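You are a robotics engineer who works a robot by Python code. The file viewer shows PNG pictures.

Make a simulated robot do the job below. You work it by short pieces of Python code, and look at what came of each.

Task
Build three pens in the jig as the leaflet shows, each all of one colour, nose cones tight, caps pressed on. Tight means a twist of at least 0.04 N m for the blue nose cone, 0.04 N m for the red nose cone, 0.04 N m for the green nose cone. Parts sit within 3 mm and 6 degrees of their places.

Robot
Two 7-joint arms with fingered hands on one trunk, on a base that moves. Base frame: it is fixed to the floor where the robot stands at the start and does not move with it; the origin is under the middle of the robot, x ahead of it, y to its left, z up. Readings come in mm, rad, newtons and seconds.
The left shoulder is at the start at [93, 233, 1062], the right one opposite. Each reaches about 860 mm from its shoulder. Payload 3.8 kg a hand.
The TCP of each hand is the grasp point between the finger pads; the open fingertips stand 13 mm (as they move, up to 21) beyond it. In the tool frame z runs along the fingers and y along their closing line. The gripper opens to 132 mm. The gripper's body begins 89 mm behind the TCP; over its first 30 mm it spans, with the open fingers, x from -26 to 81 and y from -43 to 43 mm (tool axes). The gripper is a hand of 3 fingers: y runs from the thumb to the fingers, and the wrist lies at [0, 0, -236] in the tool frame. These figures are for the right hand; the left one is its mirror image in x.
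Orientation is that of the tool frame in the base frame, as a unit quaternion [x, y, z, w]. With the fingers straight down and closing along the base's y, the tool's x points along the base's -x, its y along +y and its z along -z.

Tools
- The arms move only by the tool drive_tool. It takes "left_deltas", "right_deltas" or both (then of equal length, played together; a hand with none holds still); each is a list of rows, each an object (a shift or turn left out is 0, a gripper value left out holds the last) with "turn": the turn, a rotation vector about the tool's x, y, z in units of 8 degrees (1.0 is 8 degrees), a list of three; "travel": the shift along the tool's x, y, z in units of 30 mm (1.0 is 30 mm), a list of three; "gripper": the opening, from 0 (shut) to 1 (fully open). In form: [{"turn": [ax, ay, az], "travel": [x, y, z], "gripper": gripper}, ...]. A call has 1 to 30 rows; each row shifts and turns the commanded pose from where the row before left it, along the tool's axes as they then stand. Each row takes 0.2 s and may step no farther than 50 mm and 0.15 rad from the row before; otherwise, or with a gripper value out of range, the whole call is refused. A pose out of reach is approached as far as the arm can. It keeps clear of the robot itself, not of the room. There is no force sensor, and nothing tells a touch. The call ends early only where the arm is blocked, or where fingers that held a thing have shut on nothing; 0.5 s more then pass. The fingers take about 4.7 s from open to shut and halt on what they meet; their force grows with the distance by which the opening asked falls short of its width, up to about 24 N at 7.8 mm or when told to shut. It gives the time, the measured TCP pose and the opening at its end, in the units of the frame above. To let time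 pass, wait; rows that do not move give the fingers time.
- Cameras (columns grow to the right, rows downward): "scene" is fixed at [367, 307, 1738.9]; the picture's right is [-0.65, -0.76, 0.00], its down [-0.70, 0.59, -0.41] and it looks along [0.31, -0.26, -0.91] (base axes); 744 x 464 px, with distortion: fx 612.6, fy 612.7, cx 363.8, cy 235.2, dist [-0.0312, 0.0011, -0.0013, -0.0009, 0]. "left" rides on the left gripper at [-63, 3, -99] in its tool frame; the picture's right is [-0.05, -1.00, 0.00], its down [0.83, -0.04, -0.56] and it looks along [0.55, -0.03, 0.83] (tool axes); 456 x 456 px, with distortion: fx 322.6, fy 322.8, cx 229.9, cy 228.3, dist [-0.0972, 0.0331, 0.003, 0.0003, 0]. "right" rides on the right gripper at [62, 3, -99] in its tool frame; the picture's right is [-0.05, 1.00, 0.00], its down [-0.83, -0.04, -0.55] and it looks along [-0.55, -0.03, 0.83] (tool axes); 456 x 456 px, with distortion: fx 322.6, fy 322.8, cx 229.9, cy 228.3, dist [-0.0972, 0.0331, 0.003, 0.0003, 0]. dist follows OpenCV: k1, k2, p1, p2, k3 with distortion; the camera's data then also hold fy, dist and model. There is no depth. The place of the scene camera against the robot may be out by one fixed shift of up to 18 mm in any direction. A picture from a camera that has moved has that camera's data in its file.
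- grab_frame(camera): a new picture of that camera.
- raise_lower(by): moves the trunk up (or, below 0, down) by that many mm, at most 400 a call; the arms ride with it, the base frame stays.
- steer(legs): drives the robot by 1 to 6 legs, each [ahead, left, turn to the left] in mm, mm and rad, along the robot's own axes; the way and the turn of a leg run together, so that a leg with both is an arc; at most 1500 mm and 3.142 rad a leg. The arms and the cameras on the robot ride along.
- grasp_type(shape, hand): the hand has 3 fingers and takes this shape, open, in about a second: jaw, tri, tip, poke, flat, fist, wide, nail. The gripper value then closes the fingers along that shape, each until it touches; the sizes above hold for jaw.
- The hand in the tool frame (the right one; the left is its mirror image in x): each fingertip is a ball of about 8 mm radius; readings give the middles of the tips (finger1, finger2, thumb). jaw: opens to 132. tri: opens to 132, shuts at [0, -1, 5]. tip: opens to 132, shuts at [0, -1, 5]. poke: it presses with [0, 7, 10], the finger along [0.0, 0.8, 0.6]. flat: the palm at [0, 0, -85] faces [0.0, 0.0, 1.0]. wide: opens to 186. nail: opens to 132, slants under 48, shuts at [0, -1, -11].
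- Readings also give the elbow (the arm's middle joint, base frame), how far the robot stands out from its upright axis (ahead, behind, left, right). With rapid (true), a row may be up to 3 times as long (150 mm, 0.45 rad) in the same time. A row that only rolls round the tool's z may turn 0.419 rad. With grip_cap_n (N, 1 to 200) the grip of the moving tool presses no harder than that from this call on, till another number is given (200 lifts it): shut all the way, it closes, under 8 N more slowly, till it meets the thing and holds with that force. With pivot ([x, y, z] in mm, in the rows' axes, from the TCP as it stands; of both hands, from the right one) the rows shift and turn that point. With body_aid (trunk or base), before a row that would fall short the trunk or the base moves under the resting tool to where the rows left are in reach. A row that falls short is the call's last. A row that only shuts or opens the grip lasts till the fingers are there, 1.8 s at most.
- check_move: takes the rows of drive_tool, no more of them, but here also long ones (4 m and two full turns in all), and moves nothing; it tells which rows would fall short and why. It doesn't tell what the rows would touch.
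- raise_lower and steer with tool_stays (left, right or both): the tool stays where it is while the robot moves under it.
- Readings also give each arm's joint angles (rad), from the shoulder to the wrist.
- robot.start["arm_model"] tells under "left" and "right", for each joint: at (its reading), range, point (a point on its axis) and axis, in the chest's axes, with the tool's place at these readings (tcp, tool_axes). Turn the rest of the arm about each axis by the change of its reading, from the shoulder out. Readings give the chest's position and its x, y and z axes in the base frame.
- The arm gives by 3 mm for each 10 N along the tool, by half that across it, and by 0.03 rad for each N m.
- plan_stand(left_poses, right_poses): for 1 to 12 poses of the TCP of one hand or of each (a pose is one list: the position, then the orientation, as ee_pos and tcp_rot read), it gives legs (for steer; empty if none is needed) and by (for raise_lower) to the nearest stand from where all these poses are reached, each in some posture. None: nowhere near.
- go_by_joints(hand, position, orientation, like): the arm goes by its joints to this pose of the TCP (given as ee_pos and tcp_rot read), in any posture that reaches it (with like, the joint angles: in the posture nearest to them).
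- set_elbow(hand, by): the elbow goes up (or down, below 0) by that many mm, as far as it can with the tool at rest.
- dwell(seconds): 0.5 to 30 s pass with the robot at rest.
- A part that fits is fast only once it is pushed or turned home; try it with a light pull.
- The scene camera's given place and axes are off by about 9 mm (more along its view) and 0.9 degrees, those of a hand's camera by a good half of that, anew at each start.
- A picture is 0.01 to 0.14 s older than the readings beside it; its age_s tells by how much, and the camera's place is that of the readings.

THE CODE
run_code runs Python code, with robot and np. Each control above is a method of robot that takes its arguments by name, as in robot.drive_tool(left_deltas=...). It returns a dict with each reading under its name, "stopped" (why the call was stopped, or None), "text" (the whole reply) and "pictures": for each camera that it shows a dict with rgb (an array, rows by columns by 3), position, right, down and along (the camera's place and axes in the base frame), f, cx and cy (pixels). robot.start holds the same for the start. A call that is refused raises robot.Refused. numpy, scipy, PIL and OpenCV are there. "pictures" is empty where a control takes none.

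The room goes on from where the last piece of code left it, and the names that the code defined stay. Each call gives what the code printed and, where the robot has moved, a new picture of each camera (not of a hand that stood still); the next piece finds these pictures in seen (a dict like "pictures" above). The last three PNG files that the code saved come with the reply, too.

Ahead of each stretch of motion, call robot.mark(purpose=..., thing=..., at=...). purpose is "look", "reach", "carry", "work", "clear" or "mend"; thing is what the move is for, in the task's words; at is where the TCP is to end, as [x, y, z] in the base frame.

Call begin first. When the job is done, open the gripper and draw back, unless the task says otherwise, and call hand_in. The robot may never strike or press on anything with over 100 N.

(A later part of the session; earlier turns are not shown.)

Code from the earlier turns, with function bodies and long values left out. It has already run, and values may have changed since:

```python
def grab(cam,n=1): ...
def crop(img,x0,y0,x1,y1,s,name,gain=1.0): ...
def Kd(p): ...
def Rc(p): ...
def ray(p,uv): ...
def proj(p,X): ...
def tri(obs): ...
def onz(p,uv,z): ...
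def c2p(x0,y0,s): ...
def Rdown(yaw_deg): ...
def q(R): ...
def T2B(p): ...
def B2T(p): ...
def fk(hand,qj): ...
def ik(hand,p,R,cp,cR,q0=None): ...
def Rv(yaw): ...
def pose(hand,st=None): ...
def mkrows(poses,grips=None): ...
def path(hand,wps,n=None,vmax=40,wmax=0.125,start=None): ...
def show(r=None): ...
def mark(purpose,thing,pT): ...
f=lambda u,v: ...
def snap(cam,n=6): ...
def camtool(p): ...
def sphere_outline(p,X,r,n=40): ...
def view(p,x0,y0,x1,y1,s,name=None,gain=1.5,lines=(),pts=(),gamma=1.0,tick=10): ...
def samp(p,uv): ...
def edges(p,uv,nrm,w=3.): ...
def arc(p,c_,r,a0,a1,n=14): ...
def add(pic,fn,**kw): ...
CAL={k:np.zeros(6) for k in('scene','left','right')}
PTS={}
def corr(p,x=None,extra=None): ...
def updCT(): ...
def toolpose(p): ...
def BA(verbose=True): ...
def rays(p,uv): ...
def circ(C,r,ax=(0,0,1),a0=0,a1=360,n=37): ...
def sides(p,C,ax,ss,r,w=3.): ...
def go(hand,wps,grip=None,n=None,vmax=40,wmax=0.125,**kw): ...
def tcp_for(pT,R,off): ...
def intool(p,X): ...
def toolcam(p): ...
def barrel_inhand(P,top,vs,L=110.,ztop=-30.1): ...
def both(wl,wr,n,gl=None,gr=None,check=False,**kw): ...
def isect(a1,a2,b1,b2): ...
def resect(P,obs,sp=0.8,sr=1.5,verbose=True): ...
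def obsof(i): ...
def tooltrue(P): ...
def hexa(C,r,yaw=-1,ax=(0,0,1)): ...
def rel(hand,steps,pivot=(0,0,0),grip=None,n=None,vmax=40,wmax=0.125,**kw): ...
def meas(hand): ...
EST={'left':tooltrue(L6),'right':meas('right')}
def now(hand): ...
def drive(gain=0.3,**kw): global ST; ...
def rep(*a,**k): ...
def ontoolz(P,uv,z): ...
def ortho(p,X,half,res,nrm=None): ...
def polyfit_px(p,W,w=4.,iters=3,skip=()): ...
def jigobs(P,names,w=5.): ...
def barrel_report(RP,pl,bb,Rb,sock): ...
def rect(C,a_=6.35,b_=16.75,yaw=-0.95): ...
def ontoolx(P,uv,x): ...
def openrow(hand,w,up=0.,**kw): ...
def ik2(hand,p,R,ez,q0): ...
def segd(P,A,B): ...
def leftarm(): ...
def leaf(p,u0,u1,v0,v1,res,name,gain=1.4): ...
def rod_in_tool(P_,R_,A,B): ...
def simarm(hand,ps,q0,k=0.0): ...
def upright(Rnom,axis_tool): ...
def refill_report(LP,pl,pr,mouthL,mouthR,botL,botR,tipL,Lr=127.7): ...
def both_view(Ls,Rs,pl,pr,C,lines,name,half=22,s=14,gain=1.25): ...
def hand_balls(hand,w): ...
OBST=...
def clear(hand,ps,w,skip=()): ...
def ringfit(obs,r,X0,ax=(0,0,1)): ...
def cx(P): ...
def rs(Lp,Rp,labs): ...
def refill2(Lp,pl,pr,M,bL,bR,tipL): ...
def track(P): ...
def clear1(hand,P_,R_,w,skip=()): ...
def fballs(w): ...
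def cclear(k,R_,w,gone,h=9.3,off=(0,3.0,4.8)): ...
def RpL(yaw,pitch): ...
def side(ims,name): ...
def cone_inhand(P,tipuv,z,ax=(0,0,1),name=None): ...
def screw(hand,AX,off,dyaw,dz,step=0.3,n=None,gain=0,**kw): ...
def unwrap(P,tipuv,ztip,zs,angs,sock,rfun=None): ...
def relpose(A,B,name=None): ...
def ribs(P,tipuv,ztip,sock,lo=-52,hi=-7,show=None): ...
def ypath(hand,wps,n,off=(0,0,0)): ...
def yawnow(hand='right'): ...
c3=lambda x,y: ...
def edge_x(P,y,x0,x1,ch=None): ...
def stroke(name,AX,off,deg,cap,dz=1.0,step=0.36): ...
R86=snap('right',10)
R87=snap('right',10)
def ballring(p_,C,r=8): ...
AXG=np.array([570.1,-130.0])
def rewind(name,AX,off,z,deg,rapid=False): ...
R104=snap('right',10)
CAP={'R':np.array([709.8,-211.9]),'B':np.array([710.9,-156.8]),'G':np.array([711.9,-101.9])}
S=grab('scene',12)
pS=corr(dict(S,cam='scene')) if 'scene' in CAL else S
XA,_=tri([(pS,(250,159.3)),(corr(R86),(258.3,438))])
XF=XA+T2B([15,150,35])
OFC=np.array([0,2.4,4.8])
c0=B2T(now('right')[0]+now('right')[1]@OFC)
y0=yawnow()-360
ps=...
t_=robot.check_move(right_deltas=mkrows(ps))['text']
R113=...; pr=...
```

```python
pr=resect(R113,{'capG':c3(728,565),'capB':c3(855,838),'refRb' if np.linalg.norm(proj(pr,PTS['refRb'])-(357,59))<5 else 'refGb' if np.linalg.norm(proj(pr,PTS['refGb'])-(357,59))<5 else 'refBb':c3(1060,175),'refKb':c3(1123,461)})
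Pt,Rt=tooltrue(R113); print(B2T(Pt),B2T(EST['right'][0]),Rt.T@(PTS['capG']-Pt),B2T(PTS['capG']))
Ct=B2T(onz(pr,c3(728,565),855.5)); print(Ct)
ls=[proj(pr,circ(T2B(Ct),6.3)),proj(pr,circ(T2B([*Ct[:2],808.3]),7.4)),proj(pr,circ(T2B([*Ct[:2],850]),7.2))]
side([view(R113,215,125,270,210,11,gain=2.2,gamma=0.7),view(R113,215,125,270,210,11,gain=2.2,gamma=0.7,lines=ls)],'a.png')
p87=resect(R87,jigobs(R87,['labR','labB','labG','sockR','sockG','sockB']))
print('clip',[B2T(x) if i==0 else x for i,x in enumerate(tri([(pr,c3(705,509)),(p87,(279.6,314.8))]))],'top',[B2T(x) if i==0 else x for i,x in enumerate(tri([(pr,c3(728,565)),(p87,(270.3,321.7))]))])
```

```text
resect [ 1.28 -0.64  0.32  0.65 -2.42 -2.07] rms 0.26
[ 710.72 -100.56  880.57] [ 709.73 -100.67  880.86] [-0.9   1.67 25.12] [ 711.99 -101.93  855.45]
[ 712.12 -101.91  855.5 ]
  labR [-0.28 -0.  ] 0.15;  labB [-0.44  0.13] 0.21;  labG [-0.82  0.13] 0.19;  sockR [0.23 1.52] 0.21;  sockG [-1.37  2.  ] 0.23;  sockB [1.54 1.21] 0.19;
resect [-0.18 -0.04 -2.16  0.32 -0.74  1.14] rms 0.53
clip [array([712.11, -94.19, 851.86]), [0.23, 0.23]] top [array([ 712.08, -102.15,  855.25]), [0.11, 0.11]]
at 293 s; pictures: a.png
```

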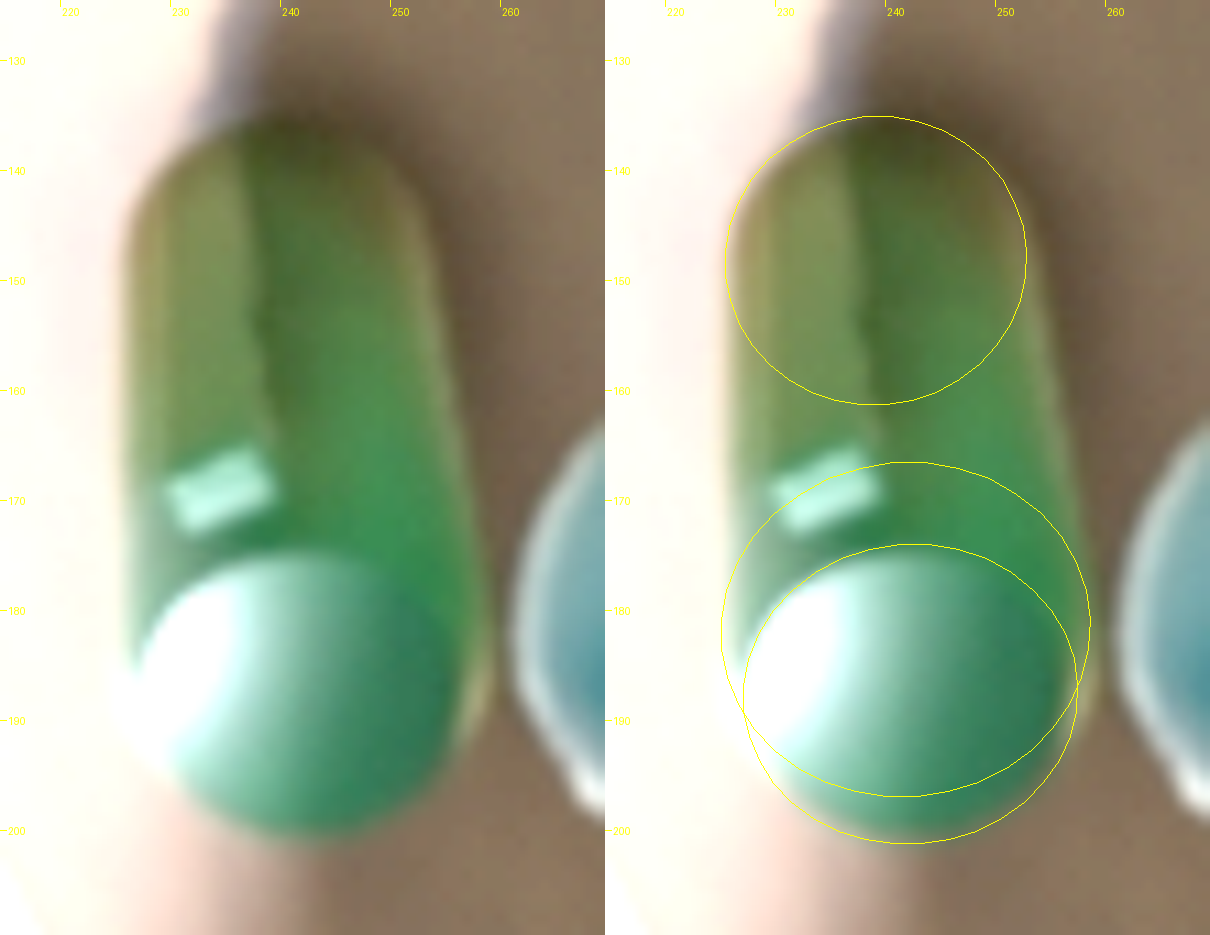

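```python
EST['right']=(Pt,Rt); CAP['G']=np.array([712.1,-102.0])
go('right',[(tcp_for([*CAP['G'],845.3],Rv(-112),OFC),Rv(-112))],n=5)
R114=snap('right',6)
drive(right_deltas=[{'gripper':0.0}],grip_cap_n=6,gain=0); R115=snap('right',6)
side([view(x,205,140,290,260,8,gain=2.2,gamma=0.7) for x in (R114,R115)],'a.png')
```

```text
NOTE ["right joints allow a turn about the tool's z of: [1.571, -4.363]"]
t=294.3 right cmd [ 709.87 -101.1   850.1 ] meas-cmd [-1.68  1.15  0.5 ] rot(mrad) [-2.49  7.65  4.14] w=15.9 tips [[12.1, 15.5, 4.1], [-12.1, 15.7, 5.2], [-0.2, -17.9, 4.7]] stopped=None
NOTE ["right joints allow a turn about the tool's z of: [1.571, -4.363]"]
t=295.5 right cmd [ 709.37 -100.76  850.25] meas-cmd [-1.07  0.69  0.53] rot(mrad) [-1.66  4.93  2.85] w=4.1 tips [[12.8, 10.1, 4.9], [-12.2, 9.8, 5.7], [-0.3, -10.0, 4.2]] stopped=None
at 296 s; pictures: scene, right, a.png
```

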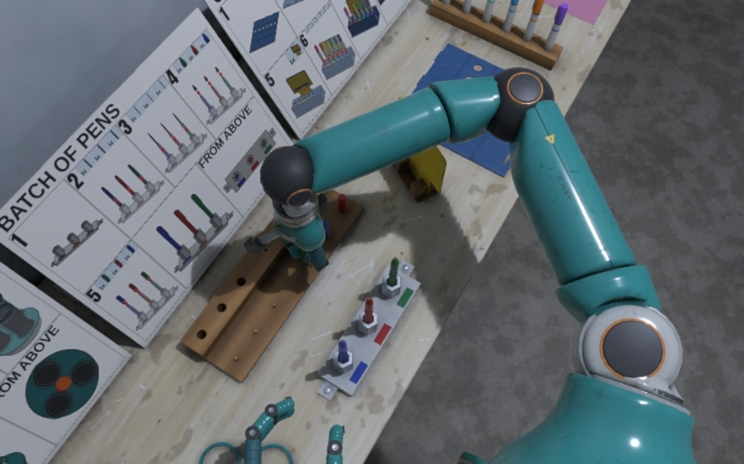

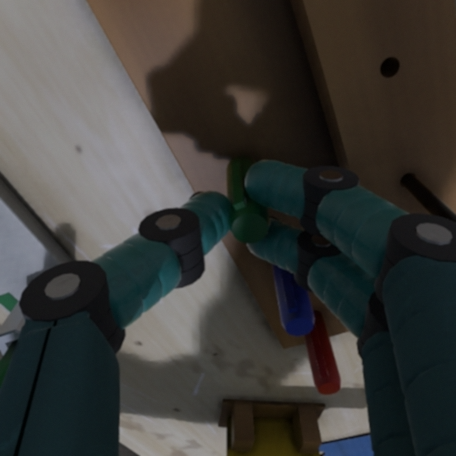

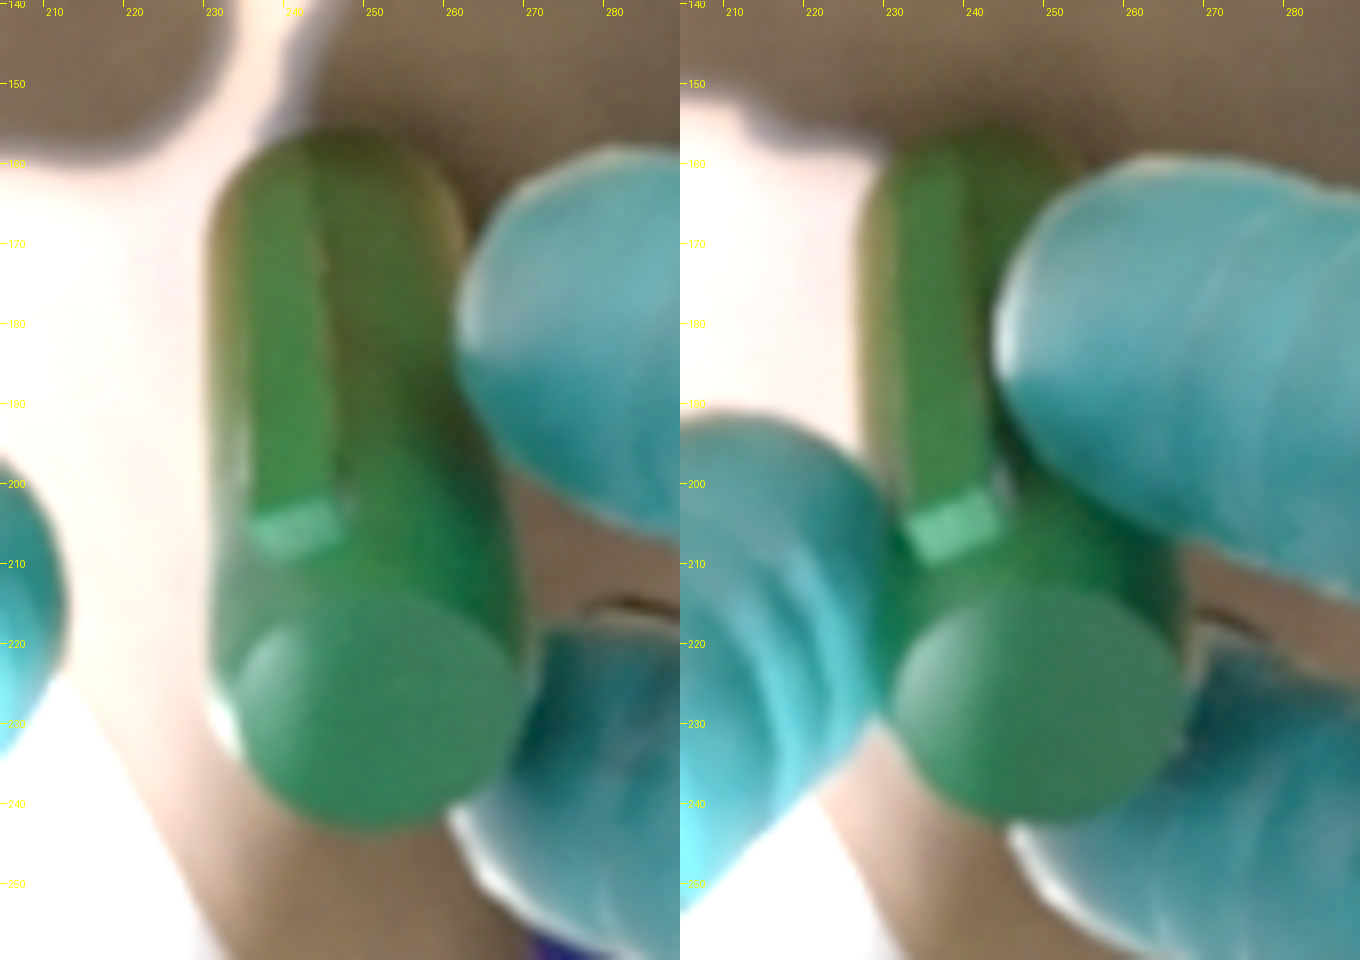

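```python
pc=toolcam(R115); top=onz(pc,(249.5,227.8),-5.3); print(top,onz(pc,(238.7,205.6),-1.9)-top)
kb=np.array([-0.3,3.1,41.8]); c0=B2T(now('right')[0]+now('right')[1]@kb); y0=yawnow()
ps=ypath('right',[(0,None,y0),(0.17,[c0[0],c0[1],845],y0),(0.33,[c0[0]-22,c0[1]-3,893],y0+12),(0.78,[600,-125,956],40),(1,[*AXG,948],66)],19,kb)
OBST.pop('capG',None)
print(clear('right',ps,4)); t_=robot.check_move(right_deltas=mkrows(ps))['text']; print(t_[:100])
mark('carry','green cap',tcp_for([*AXG,899],Rv(66),kb))
if t_.startswith('every'):
    drive(right_deltas=mkrows(ps),rapid=True)
    R116=snap('right',8); L116=snap('left',8)
    side([view(R116,205,100,290,255,6,gain=1.8,gamma=0.7),view(L116,205,0,265,110,8.4,gain=1.4,gamma=0.7)],'a.png')
```

```text
[-0.28  3.14 -5.3 ] [ 6.77 -3.26  3.4 ]
max step 21.1 max turn 0.312
{'K': 15, 'penR': 57, 'penG': 34, 'penB': 114, 'capR': 73, 'capB': 21, 'hub': 278, 'peg1': 77, 'peg2': 124, 'peg3': 170, 'lefthand': 157}
every row is in reach
right fingertips at the last pose, as now bent (base frame): [[574.0, 39.0, 98
NOTE ["right joints allow a turn about the tool's z of: [4.538, -1.396]"]
t=299.7 right cmd [ 572.81 -131.53  989.8 ] meas-cmd [-0.39  0.01  1.4 ] rot(mrad) [-0.95 -2.33  0.6 ] w=4.1 tips [[12.1, 11.0, 5.3], [-12.2, 9.8, 5.7], [-0.3, -10.0, 4.2]] stopped=None
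at 300 s; pictures: scene, right, a.png
```

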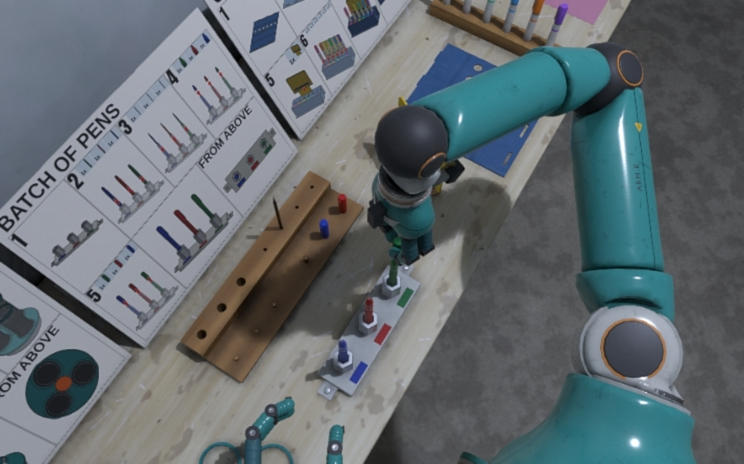

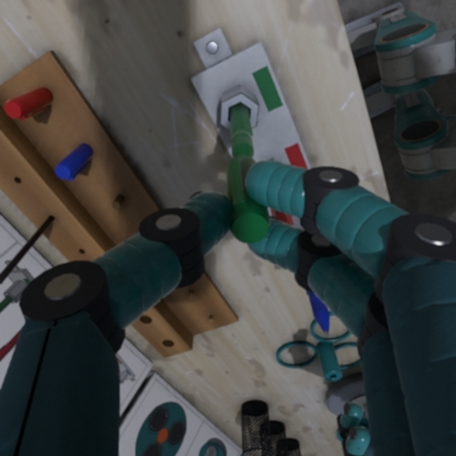

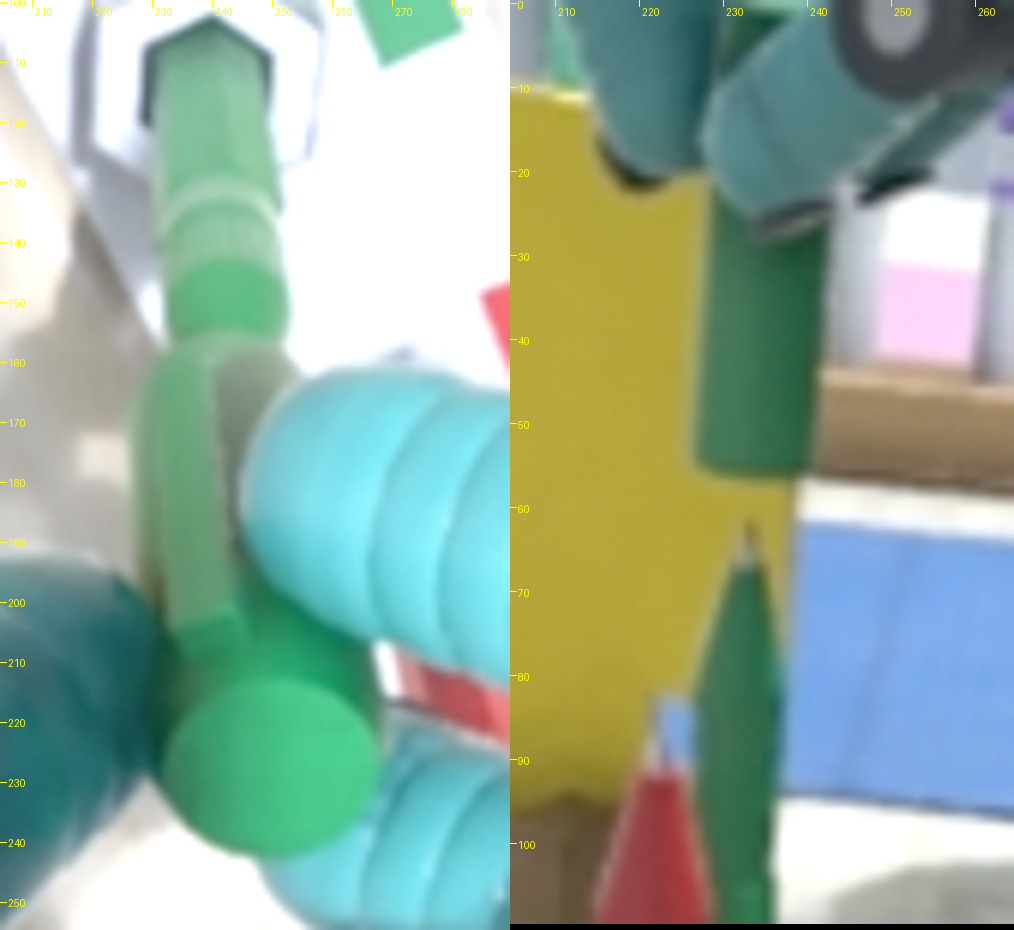

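```python
pr=resect(R116,jigobs(R116,['labG','sockG'])|{'capR':tuple(proj(corr(R116),PTS['capR']))}if False else jigobs(R116,['labG','sockG'])); Pt,Rt=tooltrue(R116); cw=B2T(Pt+Rt@kb); print(B2T(Pt),B2T(EST['right'][0]),'cap base',cw)
ls=[proj(pr,circ(T2B(cw),7.2)),proj(pr,circ(T2B([*cw[:2],923.8]),6)),proj(pr,circ(Pt+Rt@np.array([-.3,3.1,-5.3]),6.1))]
side([view(R116,215,115,275,250,7,gain=1.3,gamma=0.9),view(R116,215,115,275,250,7,gain=1.3,gamma=0.9,lines=ls),view(R115,215,115,275,250,7,gain=2.2,gamma=0.7,lines=ls)],'a.png')
```

```text
labG [-0.93  1.44] 0.1;  sockG [-1.02  2.25] 0.15;
resect [-0.77 -1.01 -0.49 -0.47  0.6  -0.13] rms 0.23
[ 571.87 -132.92  990.48] [ 572.69 -131.53  990.22] cap base [ 569.29 -131.4   948.67]
at 300 s; pictures: a.png
```

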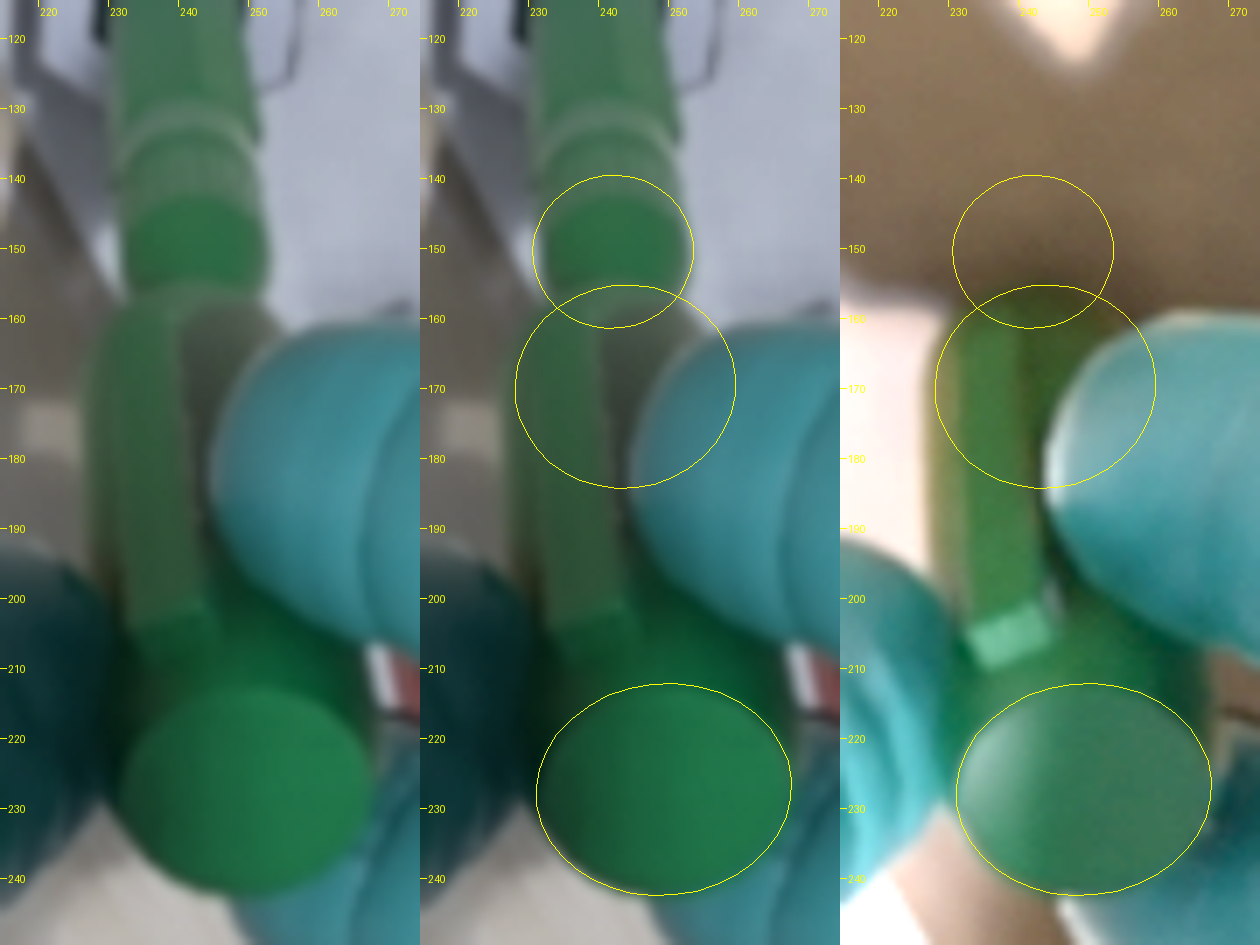

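```python
EST['right']=(Pt,Rt); kb=np.array([-0.3,2.5,41.8]); print('meas-true',B2T(meas('right')[0]-Pt))
rel('right',[((-0.1,1.5,-10),(0,0,-0.04)),((-0.1,1.5,-38),None)],pivot=kb,n=7,gain=0)
R117=snap('right',8); L117=snap('left',8)
side([view(R117,205,100,290,255,6,gain=1.5,gamma=0.8),view(L117,205,20,265,130,8.4,gain=1.4,gamma=0.7)],'a.png')
```

```text
meas-true [0.55 1.39 0.72]
NOTE ["right joints allow a turn about the tool's z of: [4.538, -1.571]"]
t=301.3 right cmd [ 571.72 -131.5   952.48] meas-cmd [ 0.7   0.55 -0.47] rot(mrad) [-2.09  0.98 -0.17] w=4.1 tips [[12.1, 11.0, 5.3], [-12.2, 9.8, 5.7], [-0.3, -10.0, 4.2]] stopped=None
at 301 s; pictures: scene, right, a.png
```

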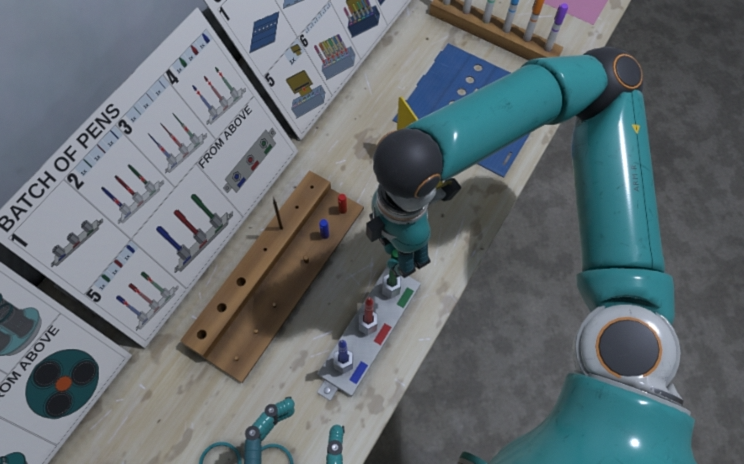

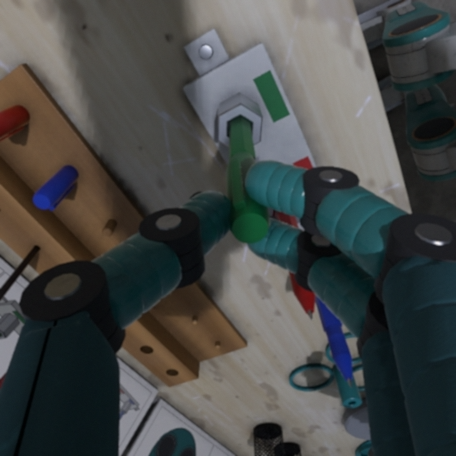

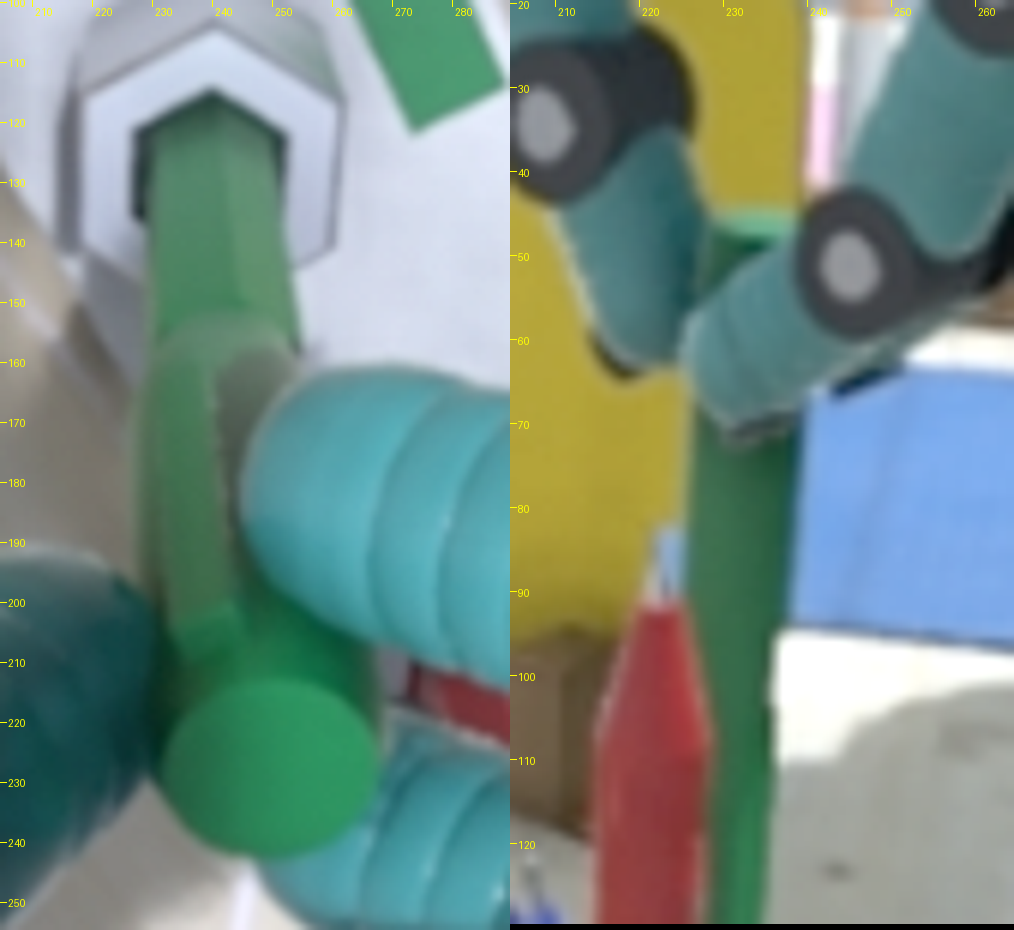

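```python
mark('work','green cap',tcp_for([*AXG,897],Rv(64),kb))
rel('right',[((0,0,-13),None)],n=5,gain=0)
R118=snap('right',8); L118=snap('left',8)
side([view(R118,205,100,290,255,6,gain=1.5,gamma=0.8),view(L118,205,20,265,130,8.4,gain=1.4,gamma=0.7)],'a.png')
```

```text
NOTE ["right joints allow a turn about the tool's z of: [4.538, -1.571]"]
t=302.6 right cmd [ 571.72 -131.5   939.48] meas-cmd [0.56 2.07 1.29] rot(mrad) [ 0.55 -1.16 -0.19] w=4.3 tips [[11.7, 9.5, 5.7], [-12.2, 9.8, 5.7], [-0.3, -10.0, 4.2]] stopped=None
at 303 s; pictures: scene, right, a.png
```

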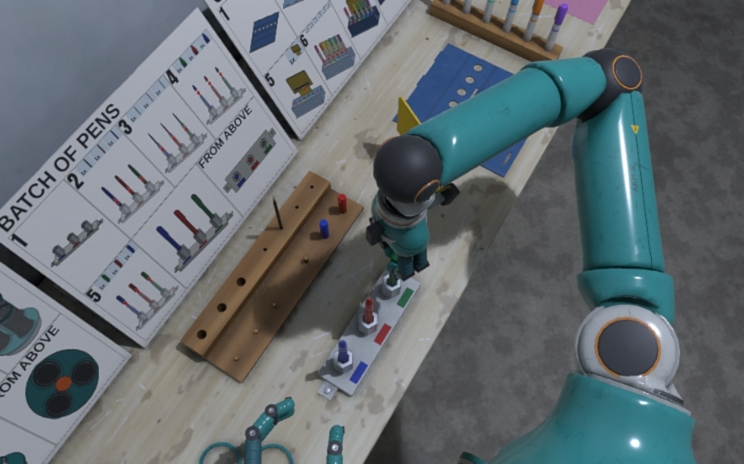

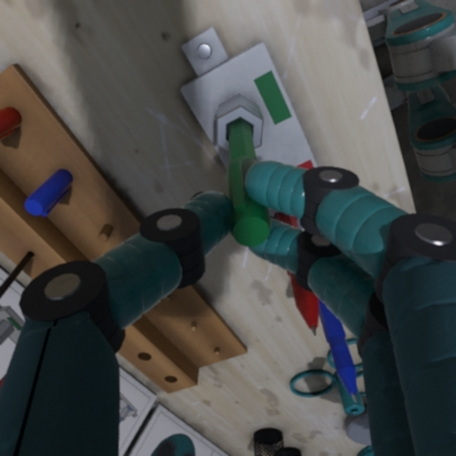

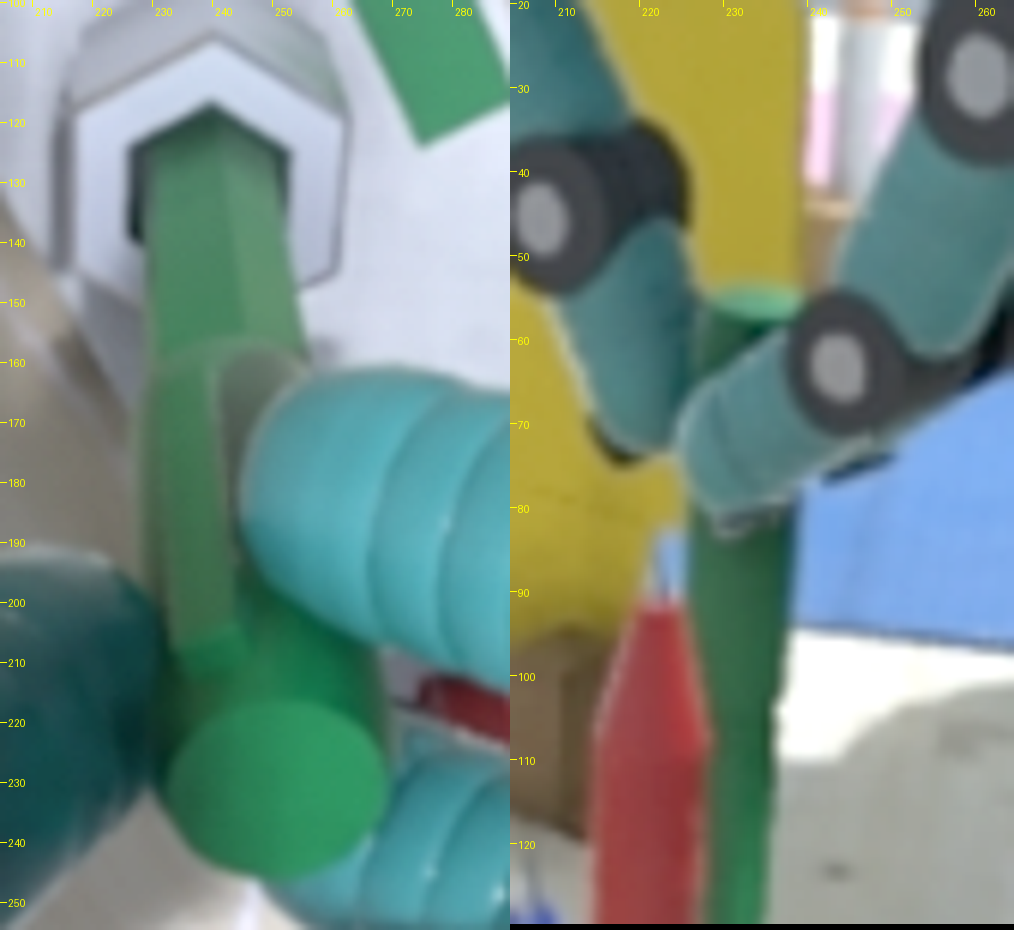

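```python
rel('right',[((0,0,-6),None)],n=3,gain=0)
R119=snap('right',8); L119=snap('left',8)
side([view(R119,205,100,290,265,5.6,gain=1.5,gamma=0.8),view(L118,215,35,255,125,10.3,gain=1.4,gamma=0.7),view(L119,215,35,255,125,10.3,gain=1.4,gamma=0.7)],'a.png')
```

```text
NOTE ["right joints allow a turn about the tool's z of: [4.538, -1.571]"]
t=303.5 right cmd [ 571.72 -131.5   933.48] meas-cmd [0.2  1.45 3.36] rot(mrad) [ 0.14 -2.29  0.74] w=4.5 tips [[11.7, 9.5, 5.7], [-12.2, 9.8, 5.7], [-0.3, -10.0, 4.2]] stopped=None
at 304 s; pictures: scene, right, a.png
```

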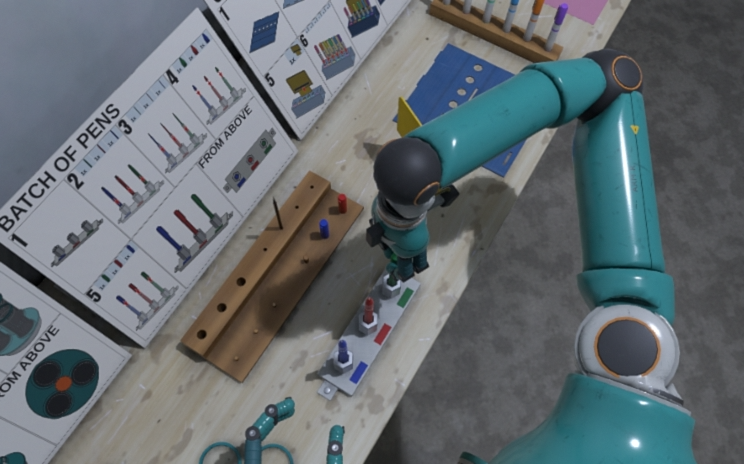

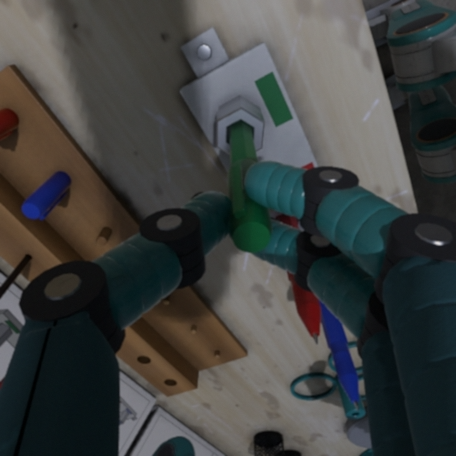

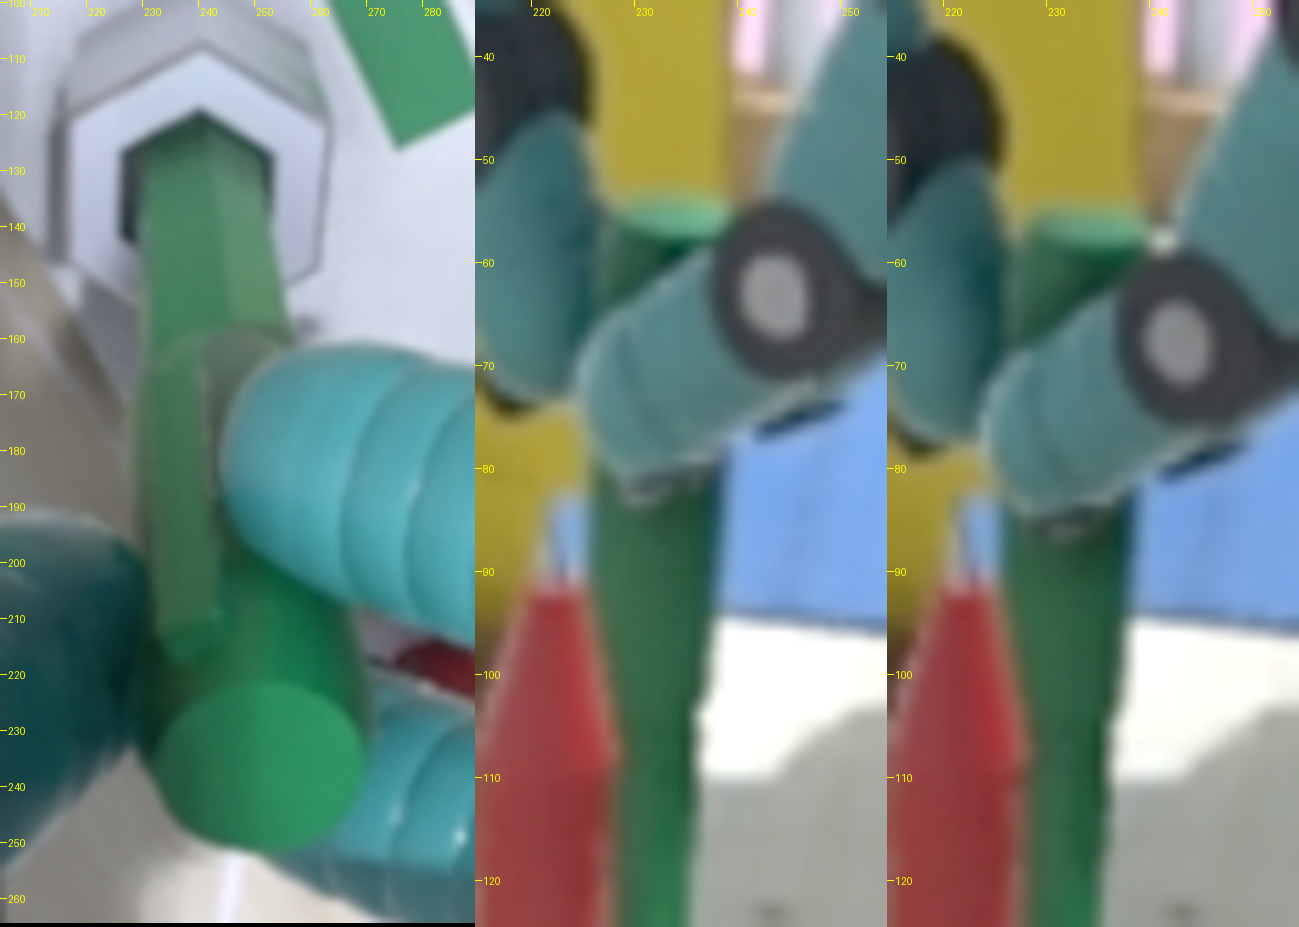

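```python
rel('right',[((0,0,-7),None)],n=3,gain=0,grip_cap_n=8)
R120=snap('right',8); L120=snap('left',8)
side([view(R120,205,100,290,275,5.3,gain=1.5,gamma=0.8),view(L119,215,35,255,125,10.3,gain=1.4,gamma=0.7),view(L120,215,35,255,125,10.3,gain=1.4,gamma=0.7)],'a.png')
```

```text
NOTE ["right joints allow a turn about the tool's z of: [4.538, -1.396]"]
t=304.5 right cmd [ 571.72 -131.5   926.48] meas-cmd [0.4  1.82 3.75] rot(mrad) [-0.34 -1.42 -0.63] w=3.7 tips [[11.7, 9.5, 5.7], [-11.7, 6.8, 4.2], [-0.3, -10.0, 4.2]] stopped=None
at 305 s; pictures: scene, right, a.png
```

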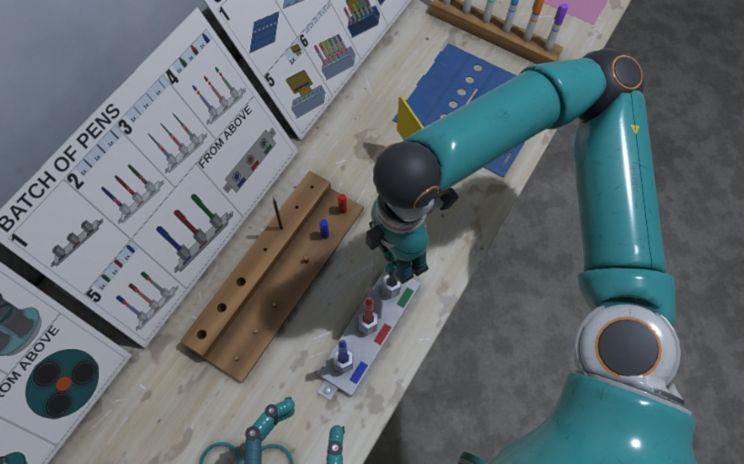

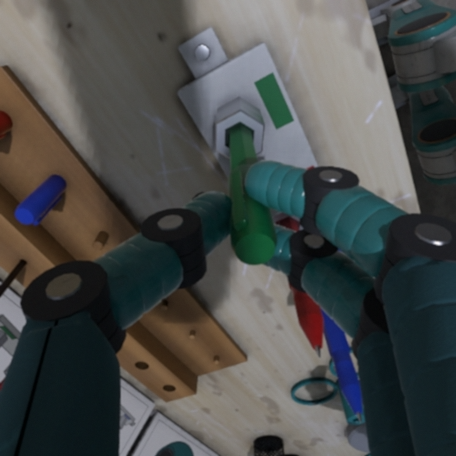

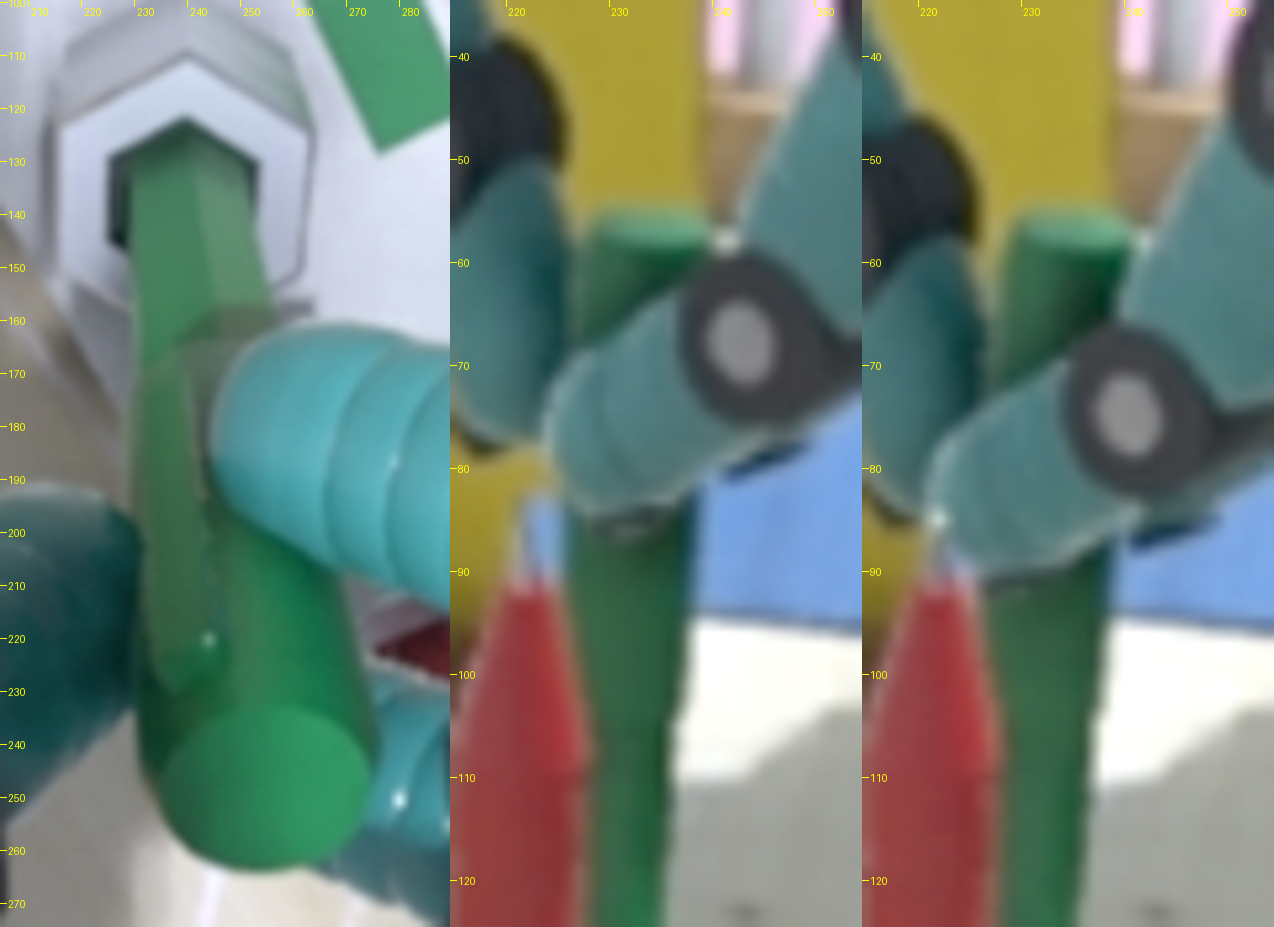

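```python
rel('right',[((0,0,10),None)],n=3,gain=0)
R121=snap('right',8); L121=snap('left',8)
side([view(R121,205,100,290,275,5.3,gain=1.5,gamma=0.8),view(L120,215,35,255,160,7.4,gain=1.4,gamma=0.7),view(L121,215,35,255,160,7.4,gain=1.4,gamma=0.7)],'a.png')
for a_,b_ in ((R117,R118),(R118,R119),(R119,R120),(R120,R121)): relpose(a_,b_)
```

```text
NOTE ["right joints allow a turn about the tool's z of: [4.538, -1.571]"]
t=305.6 right cmd [ 571.72 -131.5   936.48] meas-cmd [-0.18  1.2   0.76] rot(mrad) [0.27 1.55 0.63] w=2.4 tips [[12.0, 10.4, 6.4], [-12.1, 8.3, 5.2], [-0.3, -8.8, 4.1]] stopped=None
n 204 floor 1 med 0.44 tool shift [-0.89  0.23 10.01] rot mrad [ 0.07 -2.2   0.11] sd [0.17 0.39 0.39 2.44 1.06 0.55]
n 191 floor 0 med 0.27 tool shift [ 0.21 -0.16  4.36] rot mrad [ 0.59 -0.27 -0.5 ] sd [0.09 0.21 0.18 1.38 0.6  0.3 ]
n 193 floor 0 med 0.4 tool shift [-0.52  0.18  6.95] rot mrad [-3.11  0.44  0.23] sd [0.15 0.36 0.3  2.39 1.04 0.49]
n 204 floor 0 med 0.39 tool shift [ 0.87  0.16 -6.71] rot mrad [-0.95  2.78 -0.63] sd [0.15 0.36 0.32 2.33 1.   0.53]
at 306 s; pictures: scene, right, a.png
```

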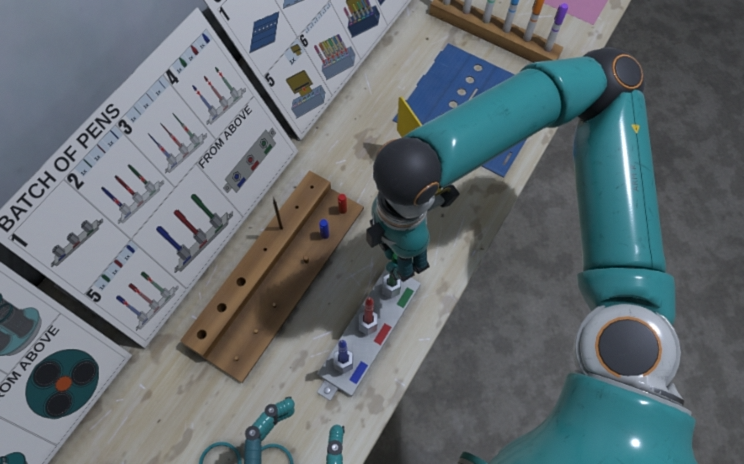

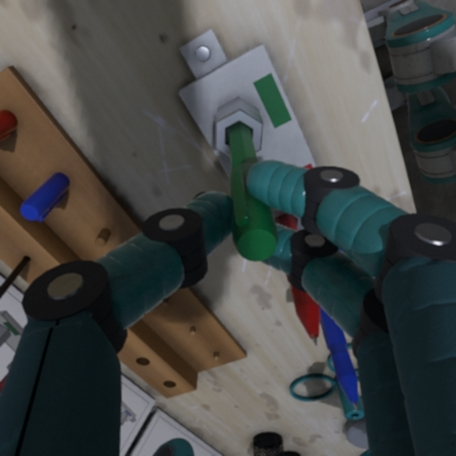

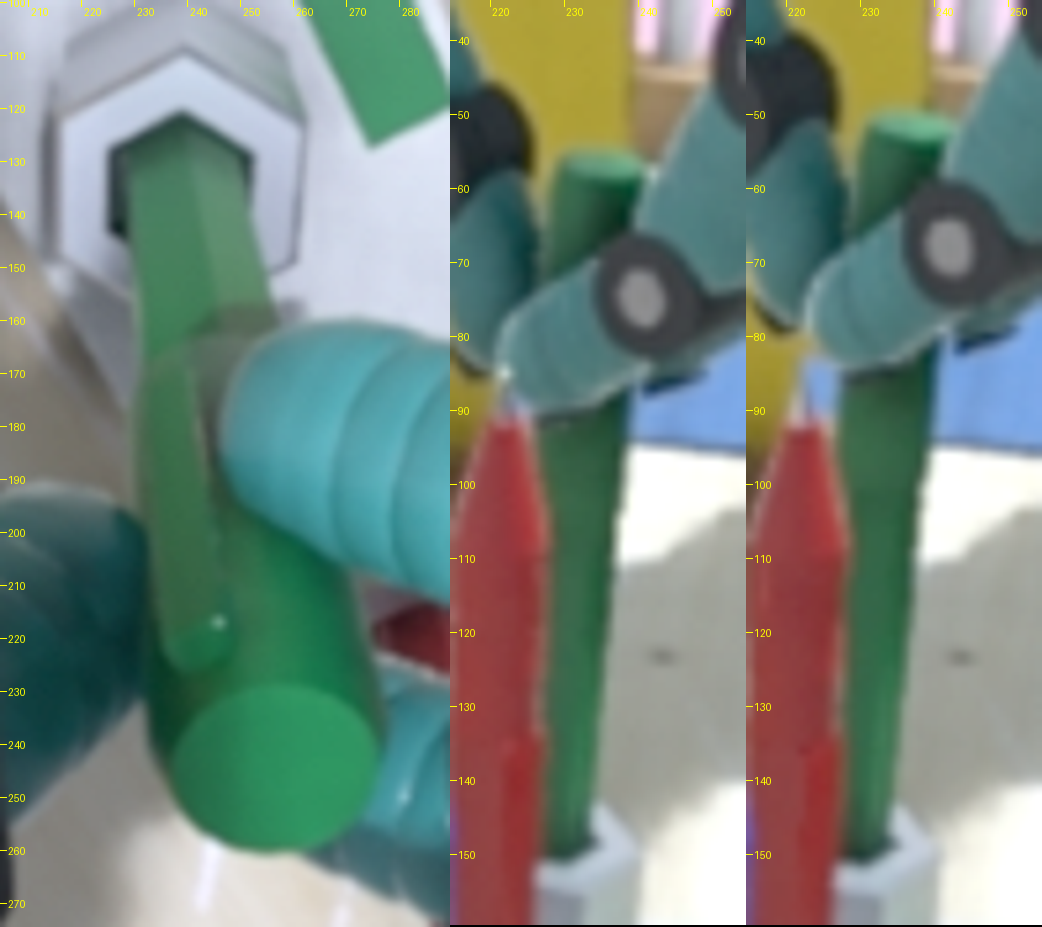

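```python
side([view(x,218,85,250,125,20,gain=1.4,gamma=0.7) for x in (L117,L118,L120,L121)],'b.png')
P0,R0_=now('right'); d=B2T(R0_@np.array([0,-1.8,5.6]))
rel('right',[(d,None)],n=2,gain=0)
mark('clear','green cap',B2T(P0)+d)
drive(right_deltas=[{'gripper':17/132}],gain=0.3)
R122=snap('right',8); L122=snap('left',8)
side([view(R122,205,100,290,275,5.3,gain=1.5,gamma=0.8),view(L120,215,35,255,160,7.4,gain=1.4,gamma=0.7),view(L122,215,35,255,160,7.4,gain=1.4,gamma=0.7)],'a.png')
```

```text
NOTE ["right joints allow a turn about the tool's z of: [4.538, -1.396]"]
t=306.5 right cmd [ 573.35 -132.3   930.89] meas-cmd [0.29 1.54 1.06] rot(mrad) [-0.69  2.9  -0.8 ] w=2.5 tips [[12.0, 10.6, 5.7], [-12.4, 7.4, 5.3], [-0.3, -8.8, 4.1]] stopped=None
NOTE ["right joints allow a turn about the tool's z of: [4.538, -1.396]"]
t=307.9 right cmd [ 573.35 -132.3   930.89] meas-cmd [0.29 1.54 0.55] rot(mrad) [-1.33  1.52  0.01] w=16.8 tips [[12.5, 17.6, 5.6], [-12.5, 16.2, 4.9], [-0.1, -17.7, 4.6]] stopped=None
at 308 s; pictures: scene, right, a.png
```

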